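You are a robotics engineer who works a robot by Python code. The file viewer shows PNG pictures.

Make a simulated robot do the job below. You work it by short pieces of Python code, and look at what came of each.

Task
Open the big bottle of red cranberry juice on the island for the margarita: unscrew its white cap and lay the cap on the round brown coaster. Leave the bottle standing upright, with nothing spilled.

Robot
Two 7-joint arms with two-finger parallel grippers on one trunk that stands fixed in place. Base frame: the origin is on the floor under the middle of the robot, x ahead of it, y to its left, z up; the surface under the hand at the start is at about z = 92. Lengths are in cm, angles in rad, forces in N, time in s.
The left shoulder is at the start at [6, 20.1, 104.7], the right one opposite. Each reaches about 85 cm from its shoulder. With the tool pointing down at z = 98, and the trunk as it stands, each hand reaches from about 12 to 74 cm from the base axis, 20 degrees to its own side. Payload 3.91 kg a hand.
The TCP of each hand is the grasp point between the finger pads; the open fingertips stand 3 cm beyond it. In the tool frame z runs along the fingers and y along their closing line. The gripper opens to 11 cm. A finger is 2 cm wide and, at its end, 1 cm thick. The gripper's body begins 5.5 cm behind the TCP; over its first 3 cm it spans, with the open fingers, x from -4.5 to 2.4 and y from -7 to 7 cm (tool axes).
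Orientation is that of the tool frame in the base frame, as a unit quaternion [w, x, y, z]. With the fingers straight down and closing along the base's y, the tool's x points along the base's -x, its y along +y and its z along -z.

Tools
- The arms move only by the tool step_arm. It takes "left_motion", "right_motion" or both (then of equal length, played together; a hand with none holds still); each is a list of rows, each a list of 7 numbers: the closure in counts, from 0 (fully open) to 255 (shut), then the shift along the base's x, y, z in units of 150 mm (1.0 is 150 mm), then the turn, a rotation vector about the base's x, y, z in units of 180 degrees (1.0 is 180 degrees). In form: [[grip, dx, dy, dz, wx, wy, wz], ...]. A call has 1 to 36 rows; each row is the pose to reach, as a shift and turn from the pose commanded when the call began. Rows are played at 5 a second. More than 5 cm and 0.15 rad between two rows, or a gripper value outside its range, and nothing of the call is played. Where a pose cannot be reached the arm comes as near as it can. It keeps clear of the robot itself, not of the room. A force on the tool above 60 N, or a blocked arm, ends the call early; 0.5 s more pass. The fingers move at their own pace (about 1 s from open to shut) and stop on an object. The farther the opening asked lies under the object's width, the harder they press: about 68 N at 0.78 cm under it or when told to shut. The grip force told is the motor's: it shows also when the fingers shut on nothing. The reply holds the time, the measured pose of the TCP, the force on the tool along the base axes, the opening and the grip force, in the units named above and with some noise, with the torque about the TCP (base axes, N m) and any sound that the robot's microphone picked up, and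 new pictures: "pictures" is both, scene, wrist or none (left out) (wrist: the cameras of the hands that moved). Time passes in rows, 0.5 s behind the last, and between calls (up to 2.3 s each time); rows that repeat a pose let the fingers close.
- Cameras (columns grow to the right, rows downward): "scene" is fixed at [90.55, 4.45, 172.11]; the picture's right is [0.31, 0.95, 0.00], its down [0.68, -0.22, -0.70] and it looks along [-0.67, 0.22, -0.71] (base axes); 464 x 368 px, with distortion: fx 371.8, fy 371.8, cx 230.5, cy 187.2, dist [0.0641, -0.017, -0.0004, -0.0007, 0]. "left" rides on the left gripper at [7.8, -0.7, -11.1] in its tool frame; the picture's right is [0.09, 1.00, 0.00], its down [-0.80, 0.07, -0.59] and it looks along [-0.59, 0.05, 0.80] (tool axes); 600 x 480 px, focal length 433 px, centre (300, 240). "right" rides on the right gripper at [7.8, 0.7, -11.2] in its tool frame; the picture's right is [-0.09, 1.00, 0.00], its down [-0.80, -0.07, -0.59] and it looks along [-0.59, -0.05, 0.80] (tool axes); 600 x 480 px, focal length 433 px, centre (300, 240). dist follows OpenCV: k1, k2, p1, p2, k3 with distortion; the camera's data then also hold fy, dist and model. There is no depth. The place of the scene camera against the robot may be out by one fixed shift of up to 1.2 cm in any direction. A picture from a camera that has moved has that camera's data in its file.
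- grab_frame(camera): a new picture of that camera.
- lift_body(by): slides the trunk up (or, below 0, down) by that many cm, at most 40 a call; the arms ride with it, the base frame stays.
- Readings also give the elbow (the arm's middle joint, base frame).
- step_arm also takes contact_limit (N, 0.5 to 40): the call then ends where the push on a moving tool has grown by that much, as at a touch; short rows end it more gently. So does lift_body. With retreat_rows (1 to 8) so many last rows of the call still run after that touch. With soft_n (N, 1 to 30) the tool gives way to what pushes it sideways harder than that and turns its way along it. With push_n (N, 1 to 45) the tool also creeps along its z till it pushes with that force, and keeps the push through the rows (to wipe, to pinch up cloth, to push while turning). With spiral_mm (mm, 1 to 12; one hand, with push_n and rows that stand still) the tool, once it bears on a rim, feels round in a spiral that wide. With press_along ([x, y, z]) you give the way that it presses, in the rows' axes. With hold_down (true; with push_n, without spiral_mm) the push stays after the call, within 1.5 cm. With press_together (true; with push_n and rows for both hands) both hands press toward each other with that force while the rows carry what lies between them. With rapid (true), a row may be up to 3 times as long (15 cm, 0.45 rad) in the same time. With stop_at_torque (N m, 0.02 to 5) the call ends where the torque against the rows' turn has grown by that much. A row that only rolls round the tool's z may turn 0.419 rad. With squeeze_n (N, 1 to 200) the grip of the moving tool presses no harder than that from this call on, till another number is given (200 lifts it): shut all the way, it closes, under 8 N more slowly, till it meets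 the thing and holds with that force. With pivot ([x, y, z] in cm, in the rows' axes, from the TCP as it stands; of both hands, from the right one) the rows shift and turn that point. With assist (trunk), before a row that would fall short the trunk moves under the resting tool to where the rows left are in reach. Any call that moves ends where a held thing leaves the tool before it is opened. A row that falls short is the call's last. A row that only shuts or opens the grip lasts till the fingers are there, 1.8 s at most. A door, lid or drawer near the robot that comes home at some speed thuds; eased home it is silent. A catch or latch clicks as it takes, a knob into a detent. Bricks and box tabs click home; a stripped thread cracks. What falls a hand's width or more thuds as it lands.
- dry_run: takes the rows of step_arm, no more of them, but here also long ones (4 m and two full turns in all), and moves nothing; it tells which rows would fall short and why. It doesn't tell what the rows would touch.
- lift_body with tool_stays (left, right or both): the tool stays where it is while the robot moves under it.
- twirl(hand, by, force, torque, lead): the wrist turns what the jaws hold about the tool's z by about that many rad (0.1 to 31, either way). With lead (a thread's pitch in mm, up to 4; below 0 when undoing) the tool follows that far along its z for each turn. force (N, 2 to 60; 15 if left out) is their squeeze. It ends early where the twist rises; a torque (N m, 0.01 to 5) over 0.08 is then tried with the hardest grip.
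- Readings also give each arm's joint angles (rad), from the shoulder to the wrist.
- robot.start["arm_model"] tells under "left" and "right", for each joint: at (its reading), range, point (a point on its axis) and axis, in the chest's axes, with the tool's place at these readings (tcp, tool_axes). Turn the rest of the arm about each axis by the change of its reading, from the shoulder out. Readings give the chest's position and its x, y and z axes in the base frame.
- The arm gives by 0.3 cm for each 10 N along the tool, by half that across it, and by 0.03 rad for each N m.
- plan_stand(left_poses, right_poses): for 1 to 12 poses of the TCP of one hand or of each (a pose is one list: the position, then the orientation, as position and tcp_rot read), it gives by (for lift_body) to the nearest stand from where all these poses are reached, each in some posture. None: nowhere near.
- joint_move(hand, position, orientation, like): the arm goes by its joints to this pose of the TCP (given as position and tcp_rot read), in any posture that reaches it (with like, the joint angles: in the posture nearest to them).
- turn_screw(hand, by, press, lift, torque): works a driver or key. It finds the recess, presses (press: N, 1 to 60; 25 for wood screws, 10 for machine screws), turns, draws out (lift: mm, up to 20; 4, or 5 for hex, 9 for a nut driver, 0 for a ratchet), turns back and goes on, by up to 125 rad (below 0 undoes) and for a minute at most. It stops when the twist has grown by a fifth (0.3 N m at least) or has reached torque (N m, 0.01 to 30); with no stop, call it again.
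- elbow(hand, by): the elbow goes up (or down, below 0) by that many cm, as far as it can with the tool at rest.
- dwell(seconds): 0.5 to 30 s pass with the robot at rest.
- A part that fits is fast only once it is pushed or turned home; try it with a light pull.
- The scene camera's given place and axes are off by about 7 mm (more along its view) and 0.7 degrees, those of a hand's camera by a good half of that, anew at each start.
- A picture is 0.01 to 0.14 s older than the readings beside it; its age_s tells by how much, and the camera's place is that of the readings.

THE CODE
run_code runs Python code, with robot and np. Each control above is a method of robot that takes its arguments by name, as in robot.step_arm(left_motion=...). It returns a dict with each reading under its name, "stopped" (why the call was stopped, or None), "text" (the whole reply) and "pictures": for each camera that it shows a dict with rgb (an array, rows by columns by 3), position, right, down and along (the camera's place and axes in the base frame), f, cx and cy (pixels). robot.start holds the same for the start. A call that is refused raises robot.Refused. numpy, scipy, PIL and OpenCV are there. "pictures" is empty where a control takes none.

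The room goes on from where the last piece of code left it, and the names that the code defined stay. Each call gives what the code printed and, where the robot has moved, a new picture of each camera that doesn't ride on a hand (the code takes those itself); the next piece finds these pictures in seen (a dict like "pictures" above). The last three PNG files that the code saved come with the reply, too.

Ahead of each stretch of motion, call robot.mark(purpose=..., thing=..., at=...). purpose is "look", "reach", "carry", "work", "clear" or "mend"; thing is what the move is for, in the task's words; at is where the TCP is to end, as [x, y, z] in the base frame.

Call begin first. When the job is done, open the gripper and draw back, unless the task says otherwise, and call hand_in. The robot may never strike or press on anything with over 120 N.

Request:
begin()

```text
The code runs in /workdir/runs/start0.
time_s: 0.0
left_position: [28.17, 34.58, 129.2]
left_tcp_rot: [0.0, 0.0, 1.0, 0.0]
left_ft_force: [0.0, 0.2, 0.4]
left_ft_torque: [-0.02, -0.03, 0.02]
left_grip_width: 11.0
left_gripper_force: 0.0
left_joint angles: [1.131, -0.305, 0.768, 1.279, -0.124, 1.953, -0.426]
left_elbow: [1.62, 22.7, 138.26]
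right_position: [30.75, 2.32, 129.22]
right_tcp_rot: [0.001, 0.0, 1.0, 0.0]
right_ft_force: [0.3, -0.1, -0.4]
right_ft_torque: [-0.01, -0.01, -0.01]
right_grip_width: 10.98
right_gripper_force: 0.0
right_joint angles: [-0.981, 0.396, -0.007, 1.065, -0.208, 1.967, 0.922]
right_elbow: [13.3, -20.49, 137.85]
trunk travel left (down, up): [-49.1, 9.9]
chest position: [0.18, -0.03, 104.72]
chest axes: [[1.0, 0.0, -0.0009], [0.0, 1.0, -0.0006], [0.0009, 0.0006, 1.0]]
at 0 s; pictures: scene
```

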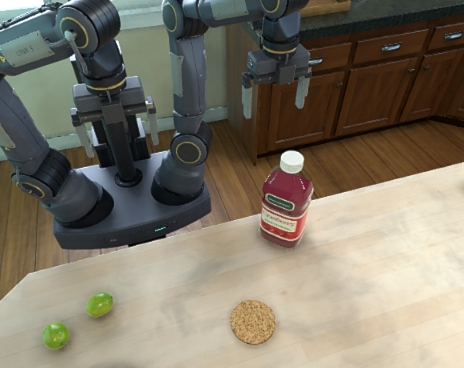

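```python
from PIL import Image
import json
print(robot.start.keys())
print(robot.start['arm_model'])
P={}
for c in ['scene','left','right']:
    r=robot.grab_frame(camera=c)
    p=r['pictures'][c]; P[c]=p
    print(c,{k:v for k,v in p.items() if k!='rgb'})
    im=Image.fromarray(p['rgb'])
    if c=='scene': im=im.resize((im.width*3,im.height*3),Image.LANCZOS)
    im.save(c+'.png')
```

```text
dict_keys(['stopped', 'text', 'time_s', 'left_position', 'left_tcp_rot', 'left_ft_force', 'left_ft_torque', 'left_grip_width', 'left_gripper_force', 'left_joint angles', 'left_elbow', 'right_position', 'right_tcp_rot', 'right_ft_force', 'right_ft_torque', 'right_grip_width', 'right_gripper_force', 'right_joint angles', 'right_elbow', 'trunk travel left (down, up)', 'chest position', 'chest axes', 'pictures', 'arm_model'])
{'left': {'at': [1.13045, -0.30543, 0.76882, 1.2795, -0.12374, 1.95233, -0.42534], 'range': [[-2.25147, 2.25147], [-1.46608, 2.05949], [-2.56563, 2.56563], [0.03491, 2.6529], [-2.86234, 2.86234], [-2.00713, 2.00713], [-3.00197, 3.00197]], 'point': [[5.92, 14.57, -15.08], [5.91, 20.07, 0.04], [4.6, 20.79, 10.07], [1.54, 22.47, 33.47], [9.98, 26.29, 37.2], [27.91, 34.41, 45.12], [27.92, 34.41, 38.12]], 'axis': [[-0.0008, 0.3423, 0.9396], [-0.9045, 0.4005, -0.1467], [0.1291, -0.0709, -0.9891], [-0.3675, 0.923, -0.1141], [-0.8452, -0.3826, -0.3733], [-0.4126, 0.9109, 0.0003], [-0.0008, -0.0007, 1.0]], 'slides': [False, False, False, False, False, False, False], 'tcp': [27.93, 34.42, 24.62], 'tool_axes': [[-1.0, 0.0, -0.0008], [0.0, 1.0, 0.0007], [0.0008, 0.0007, -1.0]]}, 'right': {'at': [-0.98088, 0.39584, -0.00646, 1.06413, -0.20787, 1.96681, 0.92118], 'range': [[-2.25147, 2.25147], [-1.46608, 2.05949], [-2.56563, 2.56563], [0.03491, 2.6529], [-2.86234, 2.86234], [-2.00713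, 2.00713], [-3.00197, 3.00197]], 'point': [[5.92, -14.68, -15.1], [5.91, -20.21, 0.01], [8.07, -20.37, 9.92], [13.13, -20.75, 33.03], [18.69, -13.41, 36.9], [30.51, 2.18, 45.11], [30.52, 2.18, 38.11]], 'axis': [[0.0008, 0.3435, -0.9392], [-0.8312, 0.5224, 0.1903], [0.2136, -0.016, 0.9768], [-0.8279, 0.5279, 0.1897], [0.5572, 0.7347, 0.387], [-0.7966, 0.6045, -0.0007], [0.0014, 0.0007, -1.0]], 'slides': [False, False, False, False, False, False, False], 'tcp': [30.54, 2.19, 24.61], 'tool_axes': [[-1.0, -0.0005, -0.0014], [-0.0005, 1.0, 0.0007], [0.0014, 0.0007, -1.0]]}}
scene {'position': array([ 90.55,   4.45, 172.11]), 'right': array([0.3086, 0.9512, 0.    ]), 'down': array([ 0.6783, -0.22  , -0.7011]), 'along': array([-0.6669,  0.2163, -0.7131]), 'f': 371.8, 'cx': 230.5, 'cy': 187.2, 'fy': 371.8, 'dist': array([ 0.0641, -0.017 , -0.0004, -0.0007,  0.    ]), 'model': 'radial', 'age_s': 0.033}
left {'position': array([ 20.47,  33.82, 140.5 ]), 'right': array([-0.0881,  0.9961, -0.0011]), 'down': array([0.8017, 0.0716, 0.5934]), 'along': array([ 0.5913,  0.0515, -0.8048]), 'f': 433.0, 'cx': 300.0, 'cy': 240.0, 'age_s': 0.042}
right {'position': array([ 22.82,   3.23, 140.5 ]), 'right': array([ 8.710e-02,  9.962e-01, -6.000e-04]), 'down': array([ 0.8021, -0.0698,  0.5931]), 'along': array([ 0.5908, -0.0522, -0.8051]), 'f': 433.0, 'cx': 300.0, 'cy': 240.0, 'age_s': 0.031}
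at 0 s; pictures: scene.png, left.png, right.png
```

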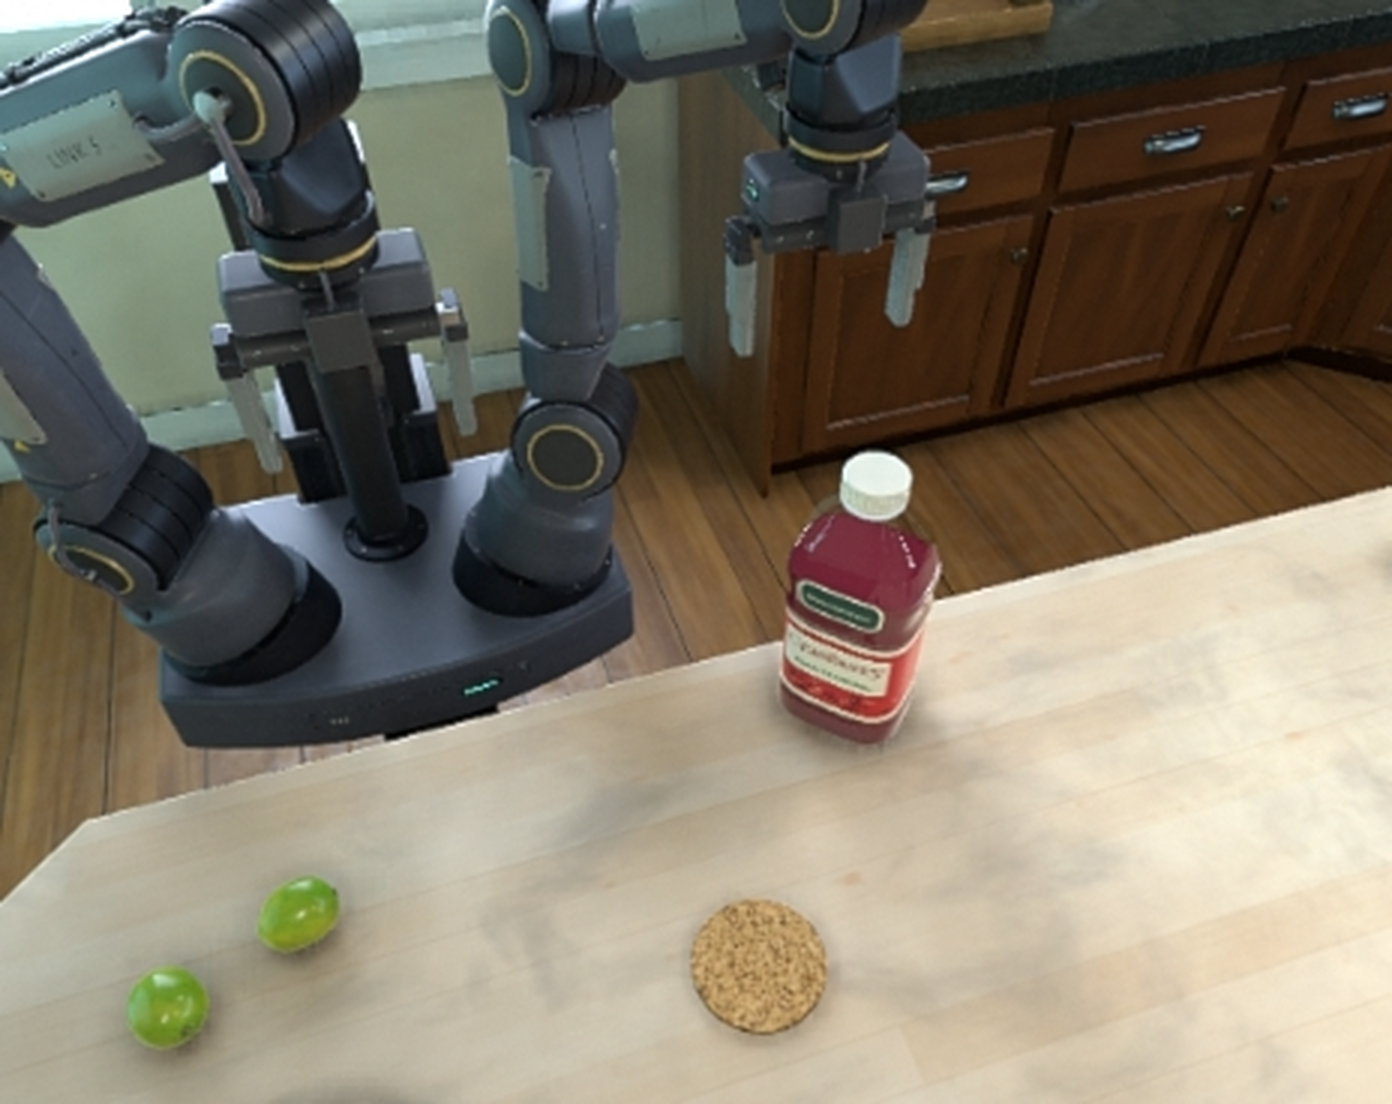

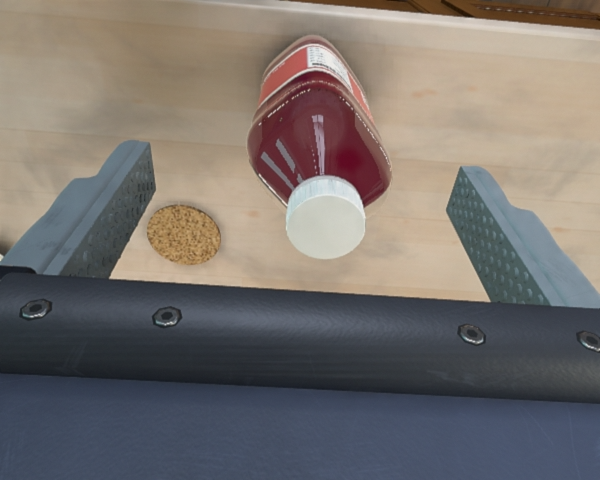

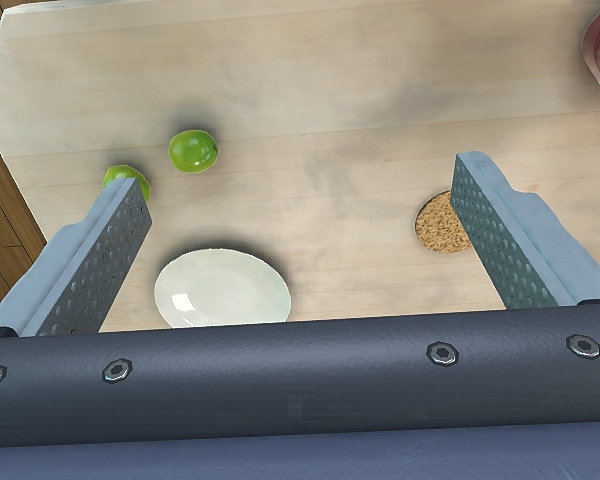

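```python
import cv2
from PIL import ImageDraw
def avg(c,n=8):
    ps=[robot.grab_frame(camera=c)['pictures'][c] for i in range(n)]
    p=dict(ps[-1]); p['rgb']=np.mean([q['rgb'].astype(float) for q in ps],0).round().astype(np.uint8)
    for k in ['position','right','down','along']: p[k]=np.mean([q[k] for q in ps],0)
    return p
def crop(p,box,s,name,pts=None,grid=10):
    im=Image.fromarray(p['rgb']).crop(box); im=im.resize((im.width*s,im.height*s),Image.BICUBIC)
    d=ImageDraw.Draw(im)
    if grid:
        for u in range((box[0]//grid+1)*grid,box[2],grid):
            x=(u-box[0]+.5)*s; d.line([x,0,x,8],fill='yellow'); d.text((x+2,8),str(u),fill='cyan')
        for v in range((box[1]//grid+1)*grid,box[3],grid):
            y=(v-box[1]+.5)*s; d.line([0,y,8,y],fill='yellow'); d.text((10,y-5),str(v),fill='cyan')
    if pts is not None:
        for u,v in pts:
            x=(u-box[0]+.5)*s;y=(v-box[1]+.5)*s; d.ellipse([x-1,y-1,x+1,y+1],fill=(0,255,255))
    im.save(name)
def ray(p,u,v):
    if 'dist' in p:
        K=np.array([[p['f'],0,p['cx']],[0,p.get('fy',p['f']),p['cy']],[0,0,1]])
        x,y=cv2.undistortPoints(np.array([[[u,v]]],float),K,np.array(p['dist']))[0,0]
    else: x,y=(u-p['cx'])/p['f'],(v-p['cy'])/p['f']
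    d=p['along']+x*p['right']+y*p['down']; return np.array(p['position']),d/np.linalg.norm(d)
def onz(p,u,v,z):
    o,d=ray(p,u,v); return o+d*(z-o[2])/d[2]
def proj(p,X):
    X=np.atleast_2d(X)-p['position']; x=X@p['right']/(X@p['along']); y=X@p['down']/(X@p['along'])
    if 'dist' in p:
        k1,k2,p1,p2,k3=p['dist']; r=x*x+y*y; f=1+k1*r+k2*r*r
        x,y=x*f+2*p1*x*y+p2*(r+2*x*x), y*f+p1*(r+2*y*y)+2*p2*x*y
    return np.c_[p['cx']+p['f']*x,p['cy']+p['f']*y]
def tri(rs):
    A=np.zeros((3,3));b=np.zeros(3)
    for o,d in rs:
        M=np.eye(3)-np.outer(d,d);A+=M;b+=M@o
    X=np.linalg.solve(A,b)
    return X,[np.linalg.norm(np.cross(X-o,d)) for o,d in rs]
P={c:avg(c) for c in ['scene','left','right']}
crop(P['scene'],(240,140,335,260),9,'a.png')
crop(P['left'],(220,20,420,275),5,'b.png')
print(tri([ray(P['scene'],292,157.5),ray(P['left'],326,227)]))
print(tri([ray(P['scene'],253,321.5),ray(P['left'],184,234)]))
print(onz(P['scene'],253,321.5,92.5),onz(P['left'],184,234,92.5))
```

```text
(array([ 35.61770671,  36.64341566, 118.2337279 ]), [np.float64(0.13636028679082465), np.float64(0.136360286790837)])
(array([56.7570231, 20.7519713, 91.6231731]), [np.float64(0.062190265800165935), np.float64(0.062190265800152314)])
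[57.10299738 20.51696042 92.5       ] [56.13021883 21.04254478 92.5       ]
at 0 s; pictures: a.png, b.png
```

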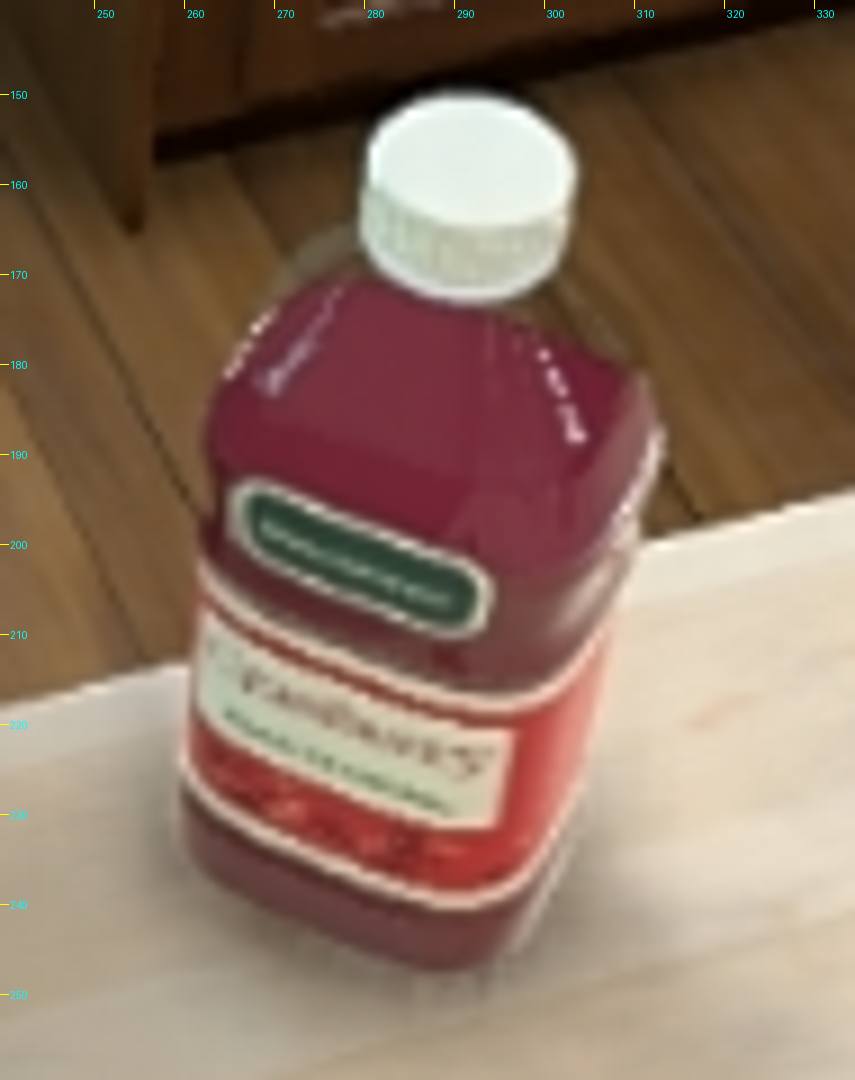

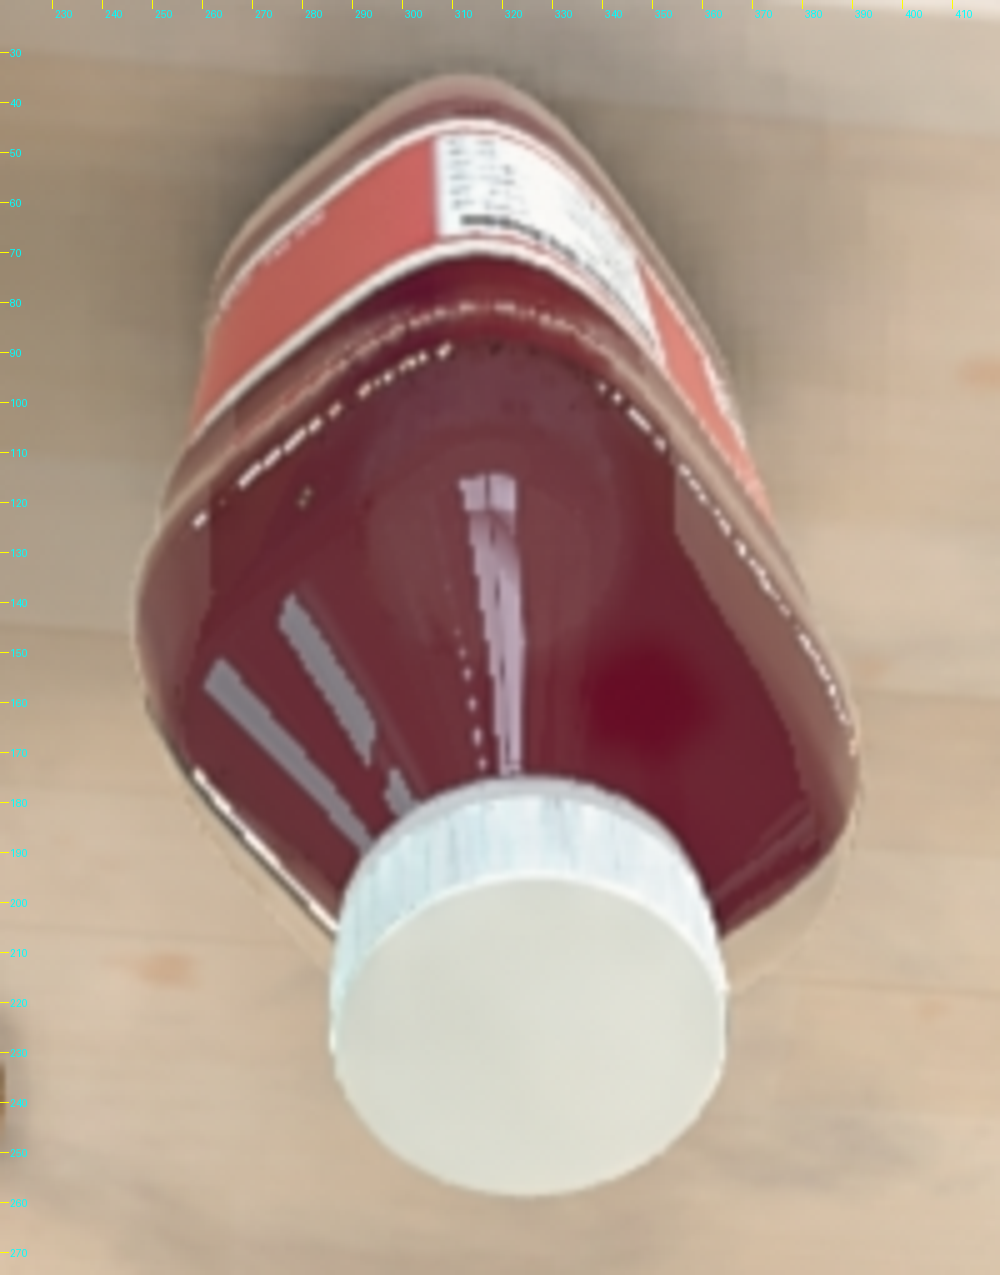

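```python
from scipy.optimize import least_squares
def B(x,y): return (220+x/5-.5,20+y/5-.5)
def A(x,y): return (240+x/9-.5,140+y/9-.5)
Ltop=[B(*q) for q in [(195,432),(240,375),(300,328),(370,280),(430,254),(480,247),(540,257),(600,298),(660,360)]]
Lbot=[B(*q) for q in [(222,300),(260,255),(320,205),(390,152),(430,131),(470,124),(520,135),(570,175),(630,243),(690,330),(730,405)]]
Stop=[A(*q) for q in [(203,570),(240,605),(300,636),(380,670),(450,695),(500,703),(550,685),(590,645)]]
Sbot=[A(*q) for q in [(188,770),(230,815),(300,852),(380,885),(450,903),(500,888),(540,840)]]
def sd(X,c,a,b,r,th):
    d=X[:2]-c; u=np.array([np.cos(th),np.sin(th)]);v=np.array([-u[1],u[0]])
    q=np.abs([d@u,d@v])-[a-r,b-r]
    return np.linalg.norm(np.maximum(q,0))+min(max(q),0)-r
def res(x):
    cx,cy,a,b,r,th,z1,z2=x; o=[]
    for p,L,z in [(P['left'],Ltop,z1),(P['left'],Lbot,z2),(P['scene'],Stop,z1),(P['scene'],Sbot,z2)]:
        o+=[sd(onz(p,*q,z),np.array([cx,cy]),a,b,r,th) for q in L]
    o+=[(cx-35.6)*2,(cy-36.6)*2]
    return o
s=least_squares(res,[35.6,36.6,5.5,4.5,2,0.9,104,96]);print(s.x,np.degrees(s.x[5]),np.round(s.fun,2))
def rr(c,a,b,r,th,z,n=10):
    o=[]
    for k,(sx,sy) in enumerate([(1,1),(-1,1),(-1,-1),(1,-1)]):
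        for t in np.linspace(0,np.pi/2,n)+k*np.pi/2: o.append([sx*(a-r)+r*np.cos(t),sy*(b-r)+r*np.sin(t)])
    o=np.array(o+[o[0]]); oo=[]
    for i in range(len(o)-1):
        m=max(1,int(np.linalg.norm(o[i+1]-o[i])/.4))
        oo+=list(np.linspace(o[i],o[i+1],m,endpoint=False))
    o=np.array(oo)@np.array([[np.cos(th),np.sin(th)],[-np.sin(th),np.cos(th)]])+c
    return np.c_[o,np.full(len(o),z)]
x=s.x
M=np.vstack([rr(x[:2],*x[2:6],z) for z in [92,x[6],x[7],110]]+[rr(np.array([35.6,36.6]),2.42,2.42,2.42,0,z) for z in [118.3,116.3]])
crop(P['scene'],(240,140,335,260),9,'a.png',proj(P['scene'],M))
crop(P['left'],(220,20,420,275),5,'b.png',proj(P['left'],M))
```

```text
[ 35.64234302  36.58732507   5.32775784   4.53404356   3.07919381
   0.74246454 104.24928983  95.52580032] 42.540084663810525 [-0.02  0.14  0.13  0.04 -0.   -0.    0.   -0.06  0.1  -0.07 -0.1  -0.08
 -0.12 -0.06 -0.02 -0.04 -0.14  0.05  0.06 -0.01  0.19 -0.09 -0.07 -0.03
 -0.08  0.09  0.01  0.12  0.1  -0.06  0.09  0.03  0.07 -0.04 -0.12  0.08
 -0.03]
at 0 s; pictures: a.png, b.png
```

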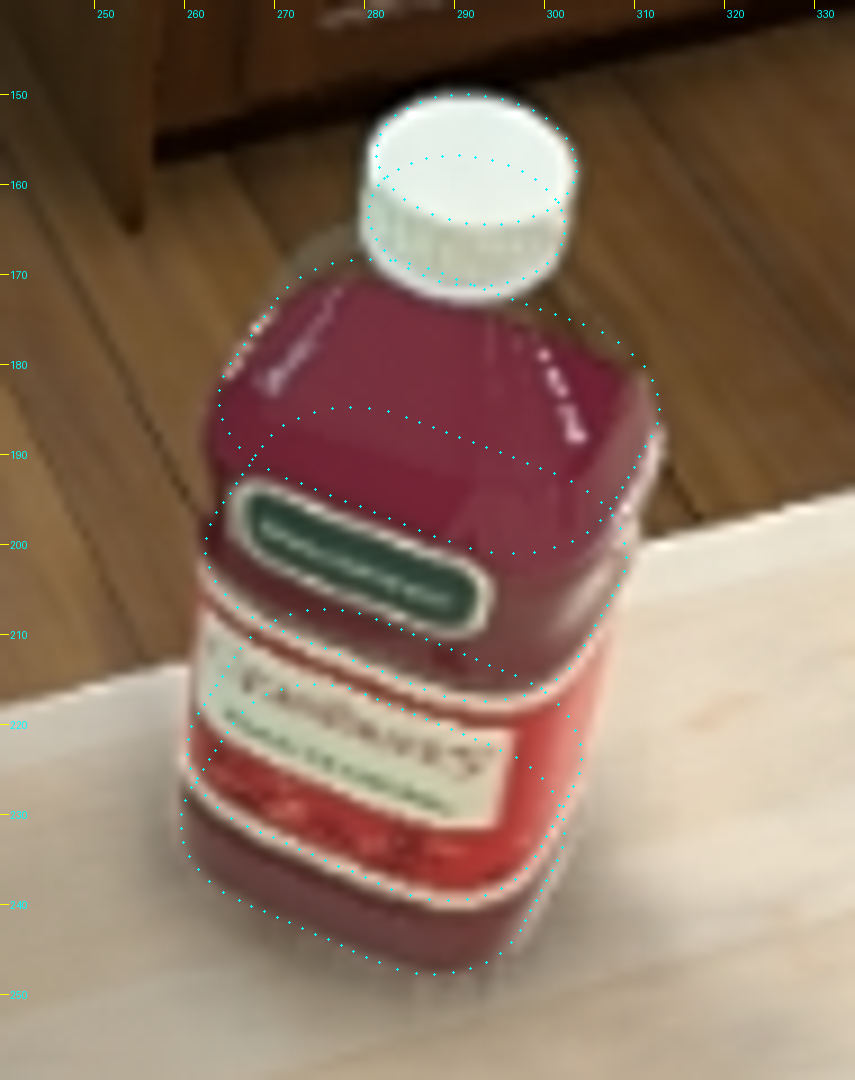

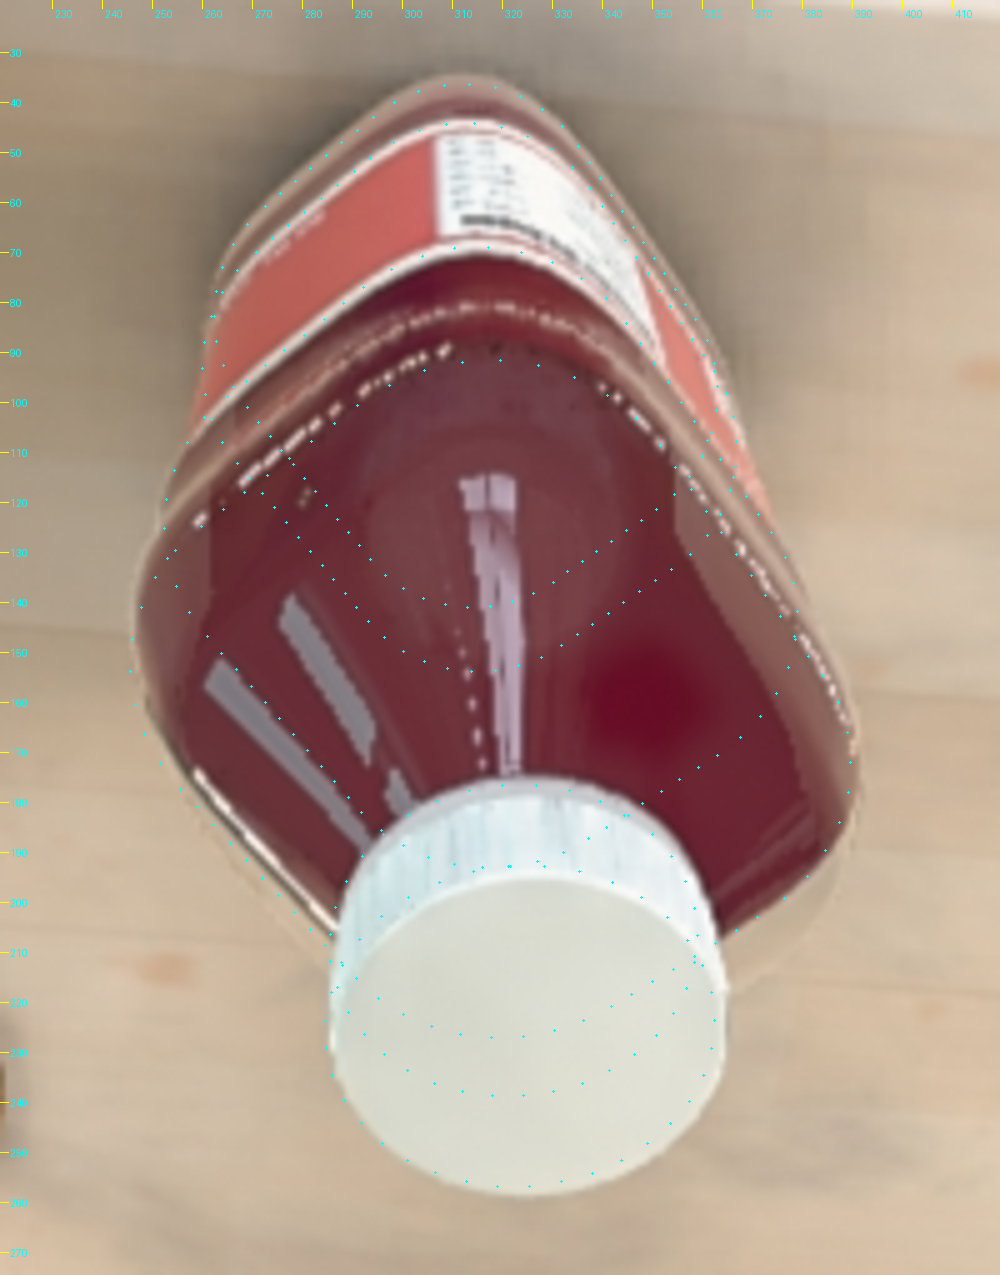

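```python
from scipy.spatial.transform import Rotation as Rot, Slerp
from scipy.interpolate import PchipInterpolator
print('edge',onz(P['scene'],100,255,92),onz(P['scene'],400,178,92),onz(P['left'],500,22,92))
def Rq(q): return Rot.from_quat([q[1],q[2],q[3],q[0]])
def qR(R): q=R.as_quat(); return [q[3],q[0],q[1],q[2]]
R0=Rq([0,0,1,0])
def ori(head,tilt): # tilt: degrees below horizontal; camera underneath
    return Rot.from_euler('z',head,degrees=True)*Rot.from_euler('y',-(90-tilt),degrees=True)*R0
def rows(p0,R_0,poses):
    return [[float(g)]+list((np.array(p)-p0)/15)+list((R*R_0.inv()).as_rotvec()/np.pi) for g,p,R in poses]
C=np.array([35.64,36.6,0]); H=42.5; U=np.array([np.cos(np.radians(H)),np.sin(np.radians(H)),0]); V=np.array([-U[1],U[0],0]); Z=np.array([0,0,1.])
pR=np.array(robot.start['right_position']); pL=np.array(robot.start['left_position'])
for tilt,back,z in [(5,1.2,104),(15,2,103),(25,3,103),(50,9,104),(40,9,104)]:
    p=C-back*U+z*Z
    r=robot.dry_run(right_motion=rows(pR,R0,[(0,C-9*U+106*Z,ori(H,55)),(0,p,ori(H,tilt))]))
    print(tilt,back,z,r['text'])
print(r.keys())
```

```text
edge [ 28.38941854 -10.23894532  92.        ] [27.89741048 79.31112226 92.        ] [26.92662497 54.71000817 92.        ]
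5 1.2 104 every row is in reach
15 2 103 every row is in reach
25 3 103 every row is in reach
50 9 104 every row is in reach
40 9 104 every row is in reach
dict_keys(['stopped', 'text', 'every row is in reach', 'pictures'])
at 0 s; pictures: scene
```

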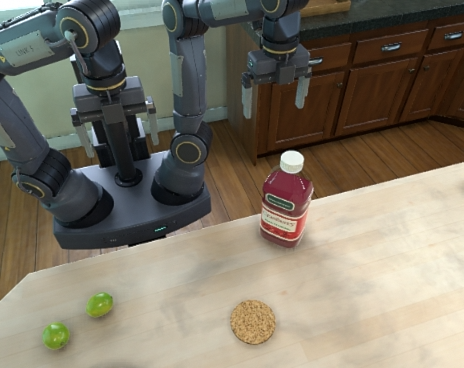

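```python
for tilt,back,z in [(5,3,104),(5,5,104),(5,7,104),(5,10,104),(20,9,104),(30,9,104),(35,9.5,104)]:
    p=C-back*U+z*Z
    r=robot.dry_run(right_motion=rows(pR,R0,[(0,C-9*U+106*Z,ori(H,55)),(0,p,ori(H,tilt))]))
    print(tilt,back,z,r['text'])
AM=robot.start['arm_model']; chest=np.array(robot.start['chest position'])
def fk(h,q):
    m=AM[h]; R=Rot.identity(); t=np.zeros(3); pts=[]
    for i in range(7):
        a=np.array(m['axis'][i]);a/=np.linalg.norm(a);p=np.array(m['point'][i])
        pts.append(R.apply(p)+t+chest)
        Ri=Rot.from_rotvec(a*(q[i]-m['at'][i])); ti=p-Ri.apply(p)
        t=R.apply(ti)+t; R=R*Ri
    return R.apply(m['tcp'])+t+chest, R*Rot.from_matrix(np.array(m['tool_axes']).T), np.array(pts)
def ik(h,p,R,q0):
    rg=np.array(AM[h]['range'])
    def f(q):
        pp,RR,_=fk(h,q); return np.r_[pp-p,30*(RR*R.inv()).as_rotvec(),0.1*(q-q0)]
    s=least_squares(f,np.clip(q0,rg[:,0]+1e-3,rg[:,1]-1e-3),bounds=(rg[:,0],rg[:,1])); return s.x,np.linalg.norm(s.fun[:6])
q=np.array(robot.start['right_joint angles'])
keys=[(pR,R0),(C-9.5*U+105*Z,ori(H,45)),(C-1.5*U+103*Z,ori(H,10))]
for (a,Ra),(b,Rb) in zip(keys,keys[1:]):
    sl=Slerp([0,1],Rot.concatenate([Ra,Rb]))
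    for t in np.linspace(0,1,6)[1:]:
        q,e=ik('right',a+(b-a)*t,sl(t),q); pts=fk('right',q)[2]; print(q.round(2),round(e,2),pts[3].round(),pts[5].round())
```

```text
5 3 104 every row is in reach
5 5 104 every row is in reach
5 7 104 right hand would fall short: row 2 (row 2: the arm would meet the other arm; short by 0.3 cm and 0.087 rad; the last pose is in reach with the trunk moved by -5.0 cm; with assist the robot looks for a place from which the rows are in reach)
5 10 104 right hand would fall short: row 2 (row 2: the arm would meet the other arm; short by 0.7 cm and 0.297 rad; the last pose is in reach with the trunk moved by -10.0 cm; with assist the robot looks for a place from which the rows are in reach)
20 9 104 every row is in reach
30 9 104 every row is in reach
35 9.5 104 every row is in reach
[-1.04  0.4   0.04  1.26 -0.28  1.66  0.91] 0.0 [ 13. -20. 138.] [ 27.   6. 145.]
[-1.1   0.44  0.07  1.42 -0.37  1.36  0.92] 0.0 [ 13. -19. 138.] [ 24.  10. 139.]
[-1.16  0.52  0.08  1.53 -0.5   1.07  0.96] 0.0 [ 13. -16. 138.] [ 22.  14. 133.]
[-1.24  0.64  0.03  1.6  -0.67  0.79  1.06] 0.0 [ 13. -11. 137.] [ 19.  17. 126.]
[-1.37  0.81 -0.1   1.62 -0.89  0.52  1.22] 0.0 [ 11.  -6. 135.] [ 18.  20. 119.]
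[-1.51  0.86 -0.31  1.65 -1.04  0.35  1.45] 0.0 [  8.  -4. 134.] [ 18.  20. 117.]
[-1.76  1.02 -0.69  1.67 -1.03  0.1   1.65] 0.0 [  1.   0. 131.] [ 18.  20. 115.]
[-1.94  1.28 -1.01  1.68 -0.8  -0.14  1.68] 0.0 [ -6.   5. 124.] [ 18.  21. 112.]
[-2.01  1.51 -1.18  1.67 -0.57 -0.27  1.7 ] 0.0 [ -8.   8. 117.] [ 19.  21. 109.]
[-2.03  1.72 -1.31  1.64 -0.35 -0.33  1.72] 0.0 [ -9.  10. 110.] [ 20.  22. 107.]
at 0 s; pictures: scene
```

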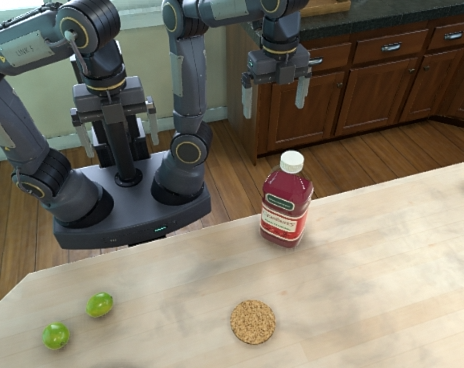

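```python
CMD={'left':[pL.copy(),R0,0],'right':[pR.copy(),R0,0]}
def show(r,h=None):
    print('stopped:',r['stopped'])
    print('\n'.join(l for l in r['text'].split('\n') if not l.startswith(('chest axes','trunk')) and (h is None or not l.startswith('left' if h=='right' else 'right'))))
def ease(n): t=np.linspace(0,1,n+1)[1:]; return t*t*(3-2*t)
def line(h,p,R,n,g=None):
    a,Ra,ga=CMD[h]; g=ga if g is None else g; w=(R*Ra.inv()).as_rotvec()
    return [(ga+(g-ga)*t,a+(np.array(p)-a)*t,Rot.from_rotvec(w*t)*Ra) for t in ease(n)]
def play(h,poses,dry=False,**kw):
    m={h+'_motion':rows(CMD[h][0],CMD[h][1],poses)}
    if dry: return robot.dry_run(**m)['text']
    r=robot.step_arm(**m,**kw)
    g,p,R=poses[-1]; CMD[h]=[np.array(p,float),R,g]
    if r['stopped']: CMD[h]=[np.array(r[h+'_position']),Rq(r[h+'_tcp_rot']),g]
    return r
pre=C-10.5*U+105*Z
ps=line('right',pre,ori(H,32),15)
t=play('right',ps,dry=True);print(t)
if t.startswith('every'):
    robot.mark(purpose='reach',thing='bottle of red cranberry juice',at=list(C-1.8*U+103*Z))
    r=play('right',ps);show(r)
    P2={c:avg(c,4) for c in ['left','right']}
    crop(P2['right'],(0,0,600,480),2,'a.png',proj(P2['right'],M),50)
    crop(P2['left'],(0,0,600,480),2,'b.png',proj(P2['left'],M),50)
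```

```text
every row is in reach
stopped: None
time_s: 4.1
left_position: [28.21, 34.66, 129.35]
left_tcp_rot: [0.0, 0.0, 1.0, -0.001]
left_ft_force: [0.2, -0.2, -0.9]
left_ft_torque: [-0.02, 0.01, 0.03]
left_grip_width: 11.0
left_gripper_force: 0.2
left_joint angles: [1.131, -0.305, 0.77, 1.278, -0.124, 1.955, -0.424]
left_elbow: [1.62, 22.7, 138.26]
right_position: [27.66, 29.52, 104.89]
right_tcp_rot: [0.452, -0.317, 0.815, 0.175]
right_ft_force: [-1.2, 0.4, -0.9]
right_ft_torque: [-0.01, -0.01, 0.0]
right_grip_width: 10.98
right_gripper_force: 0.0
right_joint angles: [-1.602, 0.813, -0.339, 1.806, -1.531, 0.367, 1.979]
right_elbow: [5.18, -5.06, 134.87]
right joints allow a turn about the tool's z of: [0.175, -4.887]
chest position: [0.11, 0.06, 104.6]
at 4 s; pictures: scene, a.png, b.png
```

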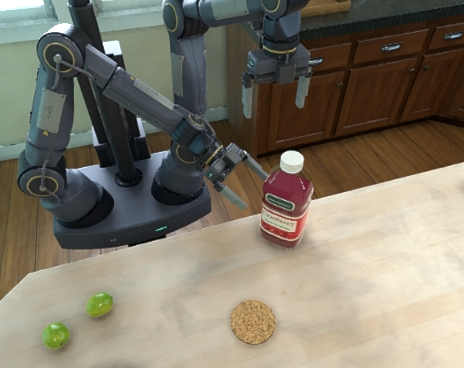

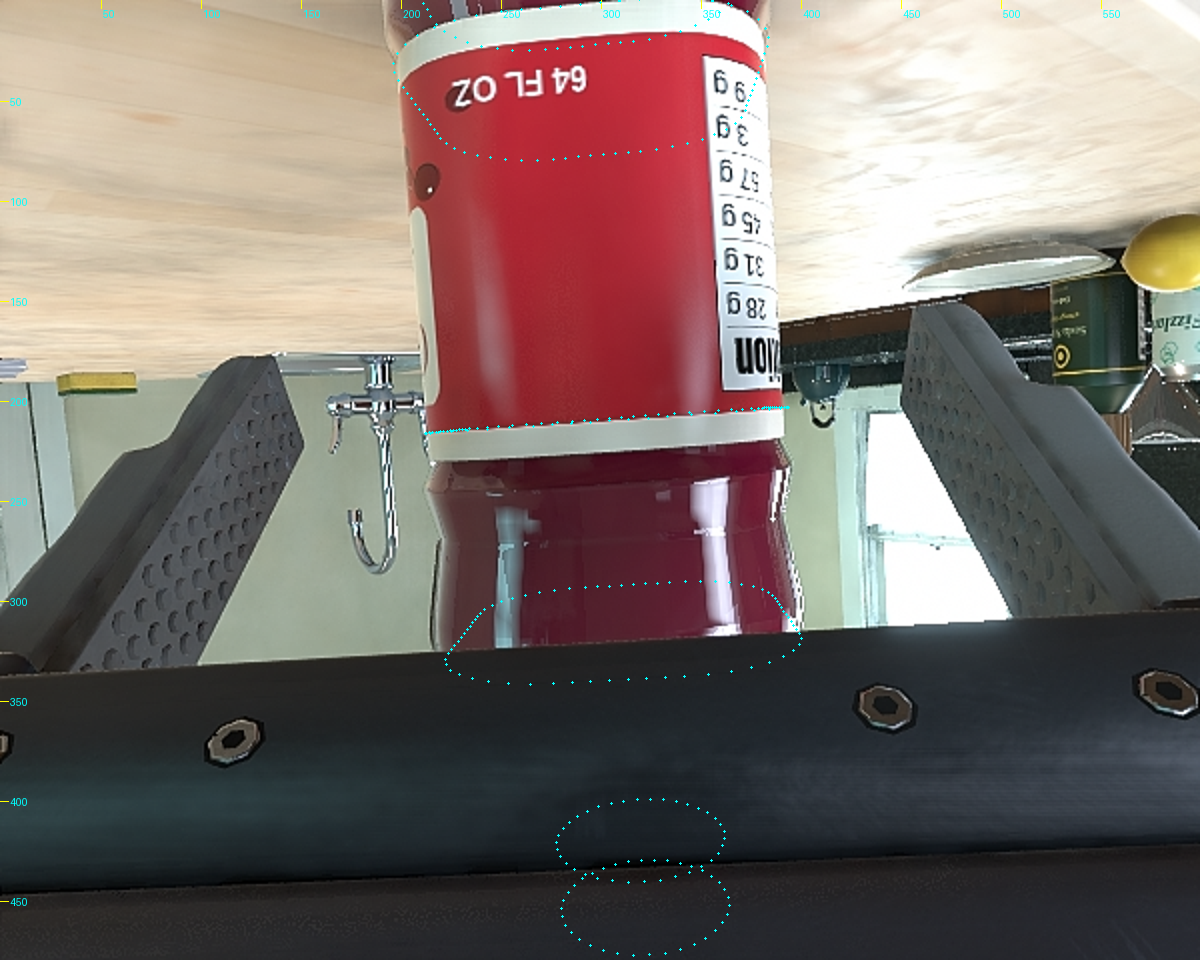

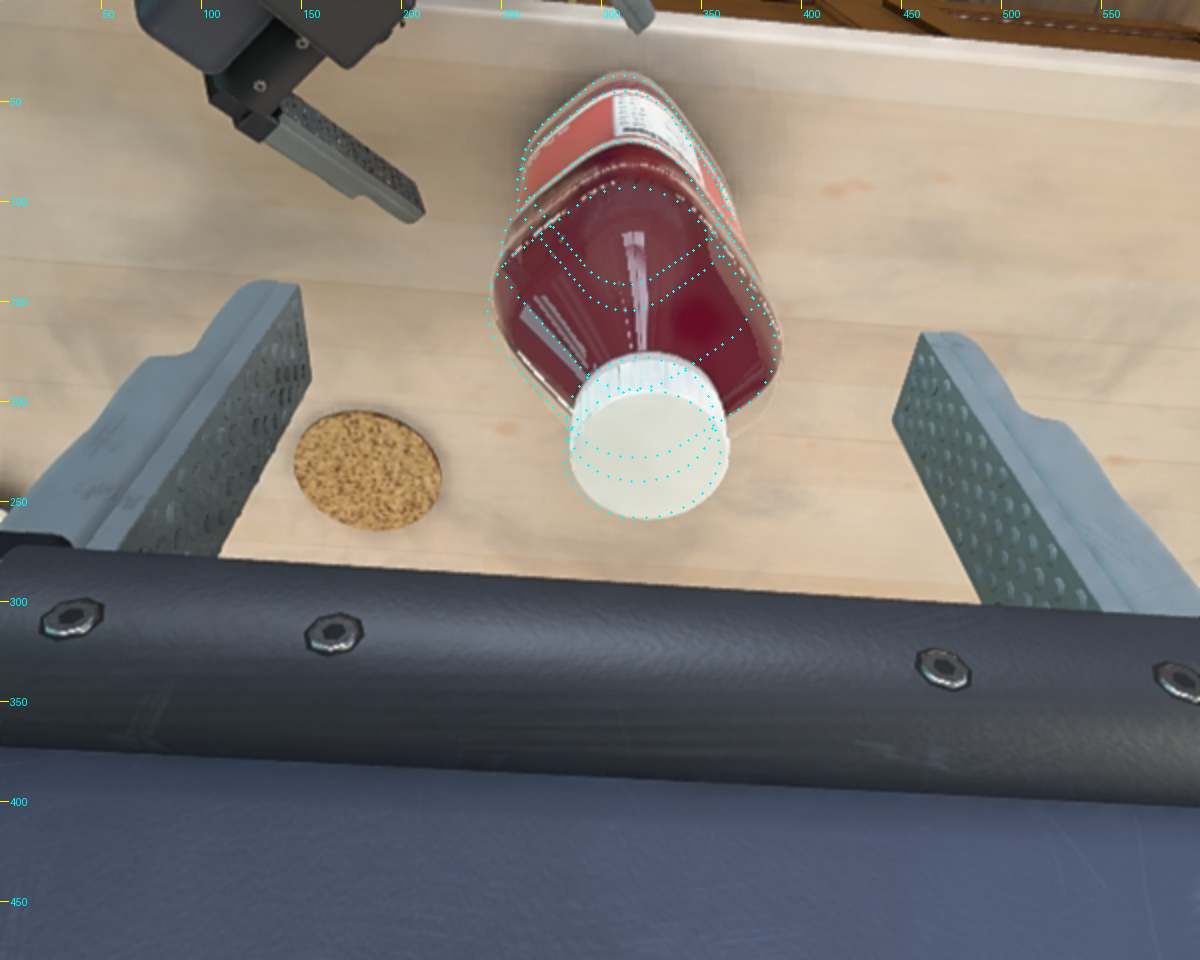

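```python
def tips(r,h):
    w=r[h+'_grip_width']/2
    return np.array(r[h+'_position'])+Rq(r[h+'_tcp_rot']).apply([[1,-w,3],[-1,-w,3],[1,w,3],[-1,w,3]])
print('R in R',proj(P2['right'],tips(r,'right')).round(1),'seen',[(137,178),(151,221),(456,153),(450,200)])
print('L in L',proj(P2['left'],tips(r,'left')).round(1),'seen',[(149,142),(155,189),(460,166),(446,209)])
print('R in L',proj(P2['left'],tips(r,'right')).round(1),'seen',[(212,106),(319,17)])
for (u1,v1),(u2,v2) in [((212.5,214),(391.5,202)),((200,50),(383,40))]:
    o,d1=ray(P2['right'],u1,v1);o,d2=ray(P2['right'],u2,v2)
    print([((o+d*((C-2.8*U-o)@U)/(d@U))-C)@V for d in (d1,d2)])
crop(P2['left'],(130,0,480,270),4,'a.png',np.vstack([proj(P2['left'],tips(r,'right')),proj(P2['left'],tips(r,'left'))]),20)
P2['scene']=avg('scene')
crop(P2['scene'],(200,70,330,230),7,'b.png',np.vstack([proj(P2['scene'],tips(r,'right')),proj(P2['scene'],tips(r,'left'))]),20)
```

```text
R in R [[145.2 172.1]
 [160.5 218.2]
 [453.7 147.8]
 [447.1 197.2]] seen [(137, 178), (151, 221), (456, 153), (450, 200)]
L in L [[145.4 148.6]
 [152.  197.7]
 [453.  173. ]
 [437.8 218.7]] seen [(149, 142), (155, 189), (460, 166), (446, 209)]
R in L [[205.5  90. ]
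 [210.9 106.3]
 [306.6   3.1]
 [315.3  19.1]] seen [(212, 106), (319, 17)]
[np.float64(-4.482435179950188), np.float64(4.360883796504022)]
[np.float64(-4.3974107461709195), np.float64(4.382774694029796)]
at 4 s; pictures: a.png, b.png
```

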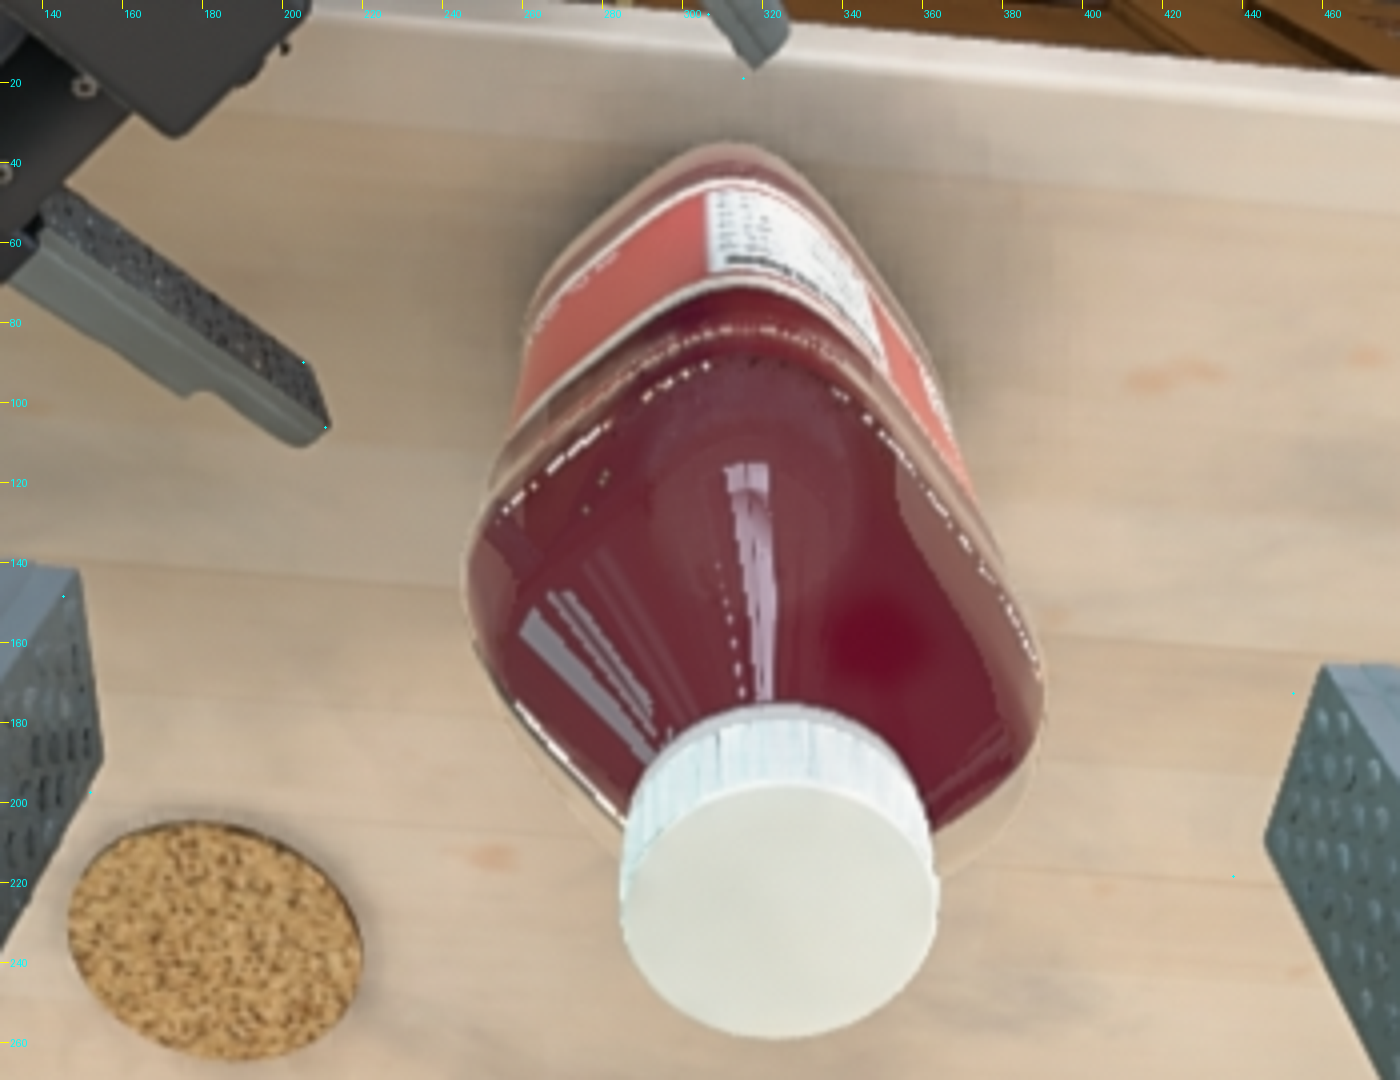

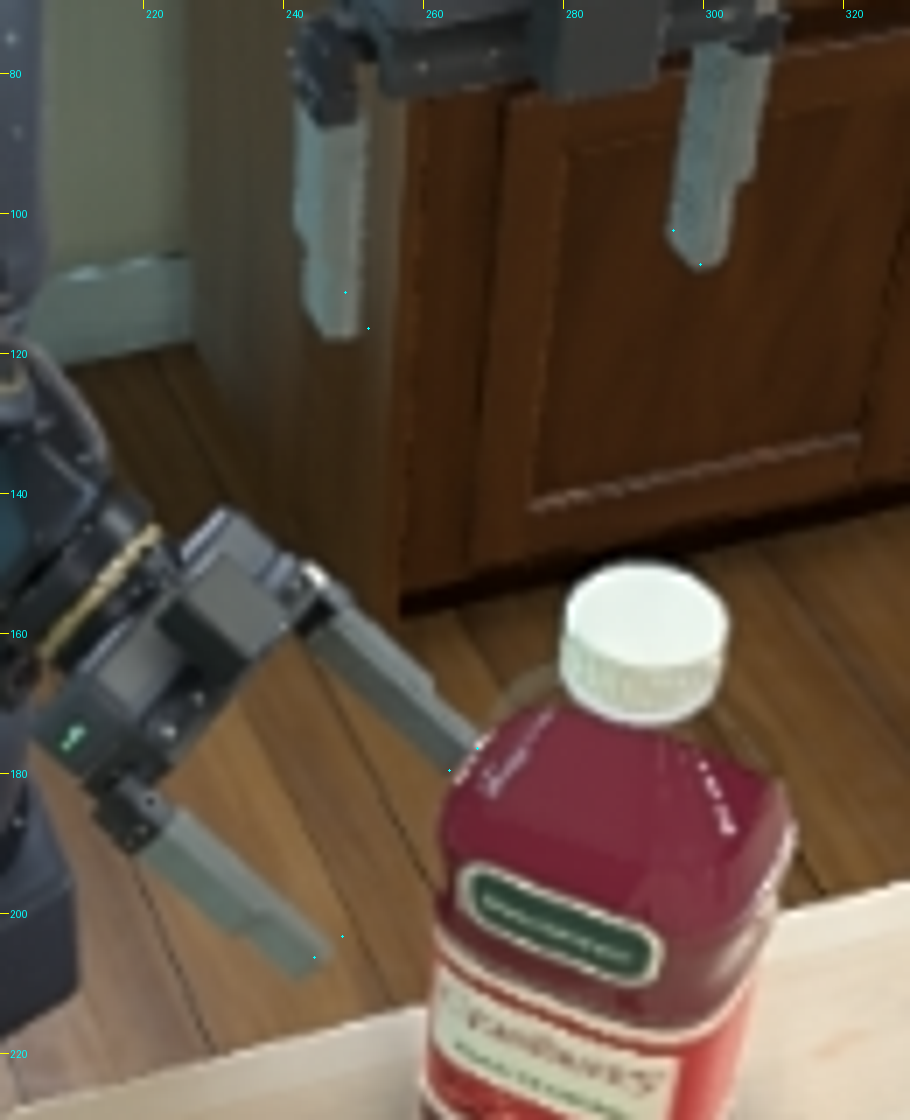

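```python
hold=C-1.7*U+102*Z
ps=line('right',hold,ori(H,12),9)
t=play('right',ps,dry=True);print(t)
if t.startswith('every'):
    robot.mark(purpose='reach',thing='bottle of red cranberry juice',at=list(hold))
    r=play('right',ps);show(r,'right')
    if not r['stopped'] and np.linalg.norm(r['right_ft_force'])<5 and np.linalg.norm(np.array(r['right_position'])-hold)<0.5:
        r=play('right',[(255,hold,ori(H,12))],squeeze_n=35);show(r)
    P3={c:avg(c,4) for c in ['left','right','scene']}
    crop(P3['right'],(0,0,600,480),2,'a.png',proj(P3['right'],M),50)
    crop(P3['left'],(130,0,480,270),4,'b.png',proj(P3['left'],M),50)
    crop(P3['scene'],(200,120,330,270),7,'c.png',proj(P3['scene'],M),20)
```

```text
every row is in reach
stopped: None
time_s: 6.4
right_position: [34.11, 35.44, 102.08]
right_tcp_rot: [0.585, -0.281, 0.725, 0.228]
right_ft_force: [0.1, -0.1, 0.0]
right_ft_torque: [-0.01, 0.01, -0.02]
right_grip_width: 10.98
right_gripper_force: 0.1
right_joint angles: [-1.422, 1.1, -0.236, 1.656, -2.354, 0.702, 2.726]
right_elbow: [10.29, 2.4, 129.3]
right joints allow a turn about the tool's z of: [1.396, -0.698]
chest position: [0.13, 0.08, 104.59]
stopped: None
time_s: 7.8
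left_position: [28.25, 34.67, 129.34]
left_tcp_rot: [0.0, 0.0, 1.0, -0.001]
left_ft_force: [0.2, 0.6, -0.5]
left_mean force: [-0.05, -0.16, 0.02]
left_ft_torque: [0.02, 0.02, 0.01]
left_grip_width: 11.0
left_gripper_force: 0.0
left_joint angles: [1.131, -0.305, 0.77, 1.278, -0.124, 1.955, -0.424]
left_elbow: [1.62, 22.7, 138.26]
right_position: [34.29, 35.42, 102.05]
right_tcp_rot: [0.585, -0.281, 0.726, 0.226]
right_ft_force: [1.1, -1.2, -0.5]
right_mean force: [0.38, -0.79, 0.21]
right_ft_torque: [0.04, -0.02, -0.03]
right_grip_width: 8.94
right_gripper_force: 33.6
right_joint angles: [-1.421, 1.1, -0.236, 1.653, -2.347, 0.696, 2.719]
right_elbow: [10.29, 2.4, 129.3]
right joints allow a turn about the tool's z of: [1.396, -0.698]
chest position: [0.15, 0.06, 104.59]
at 8 s; pictures: scene, a.png, b.png, c.png
```

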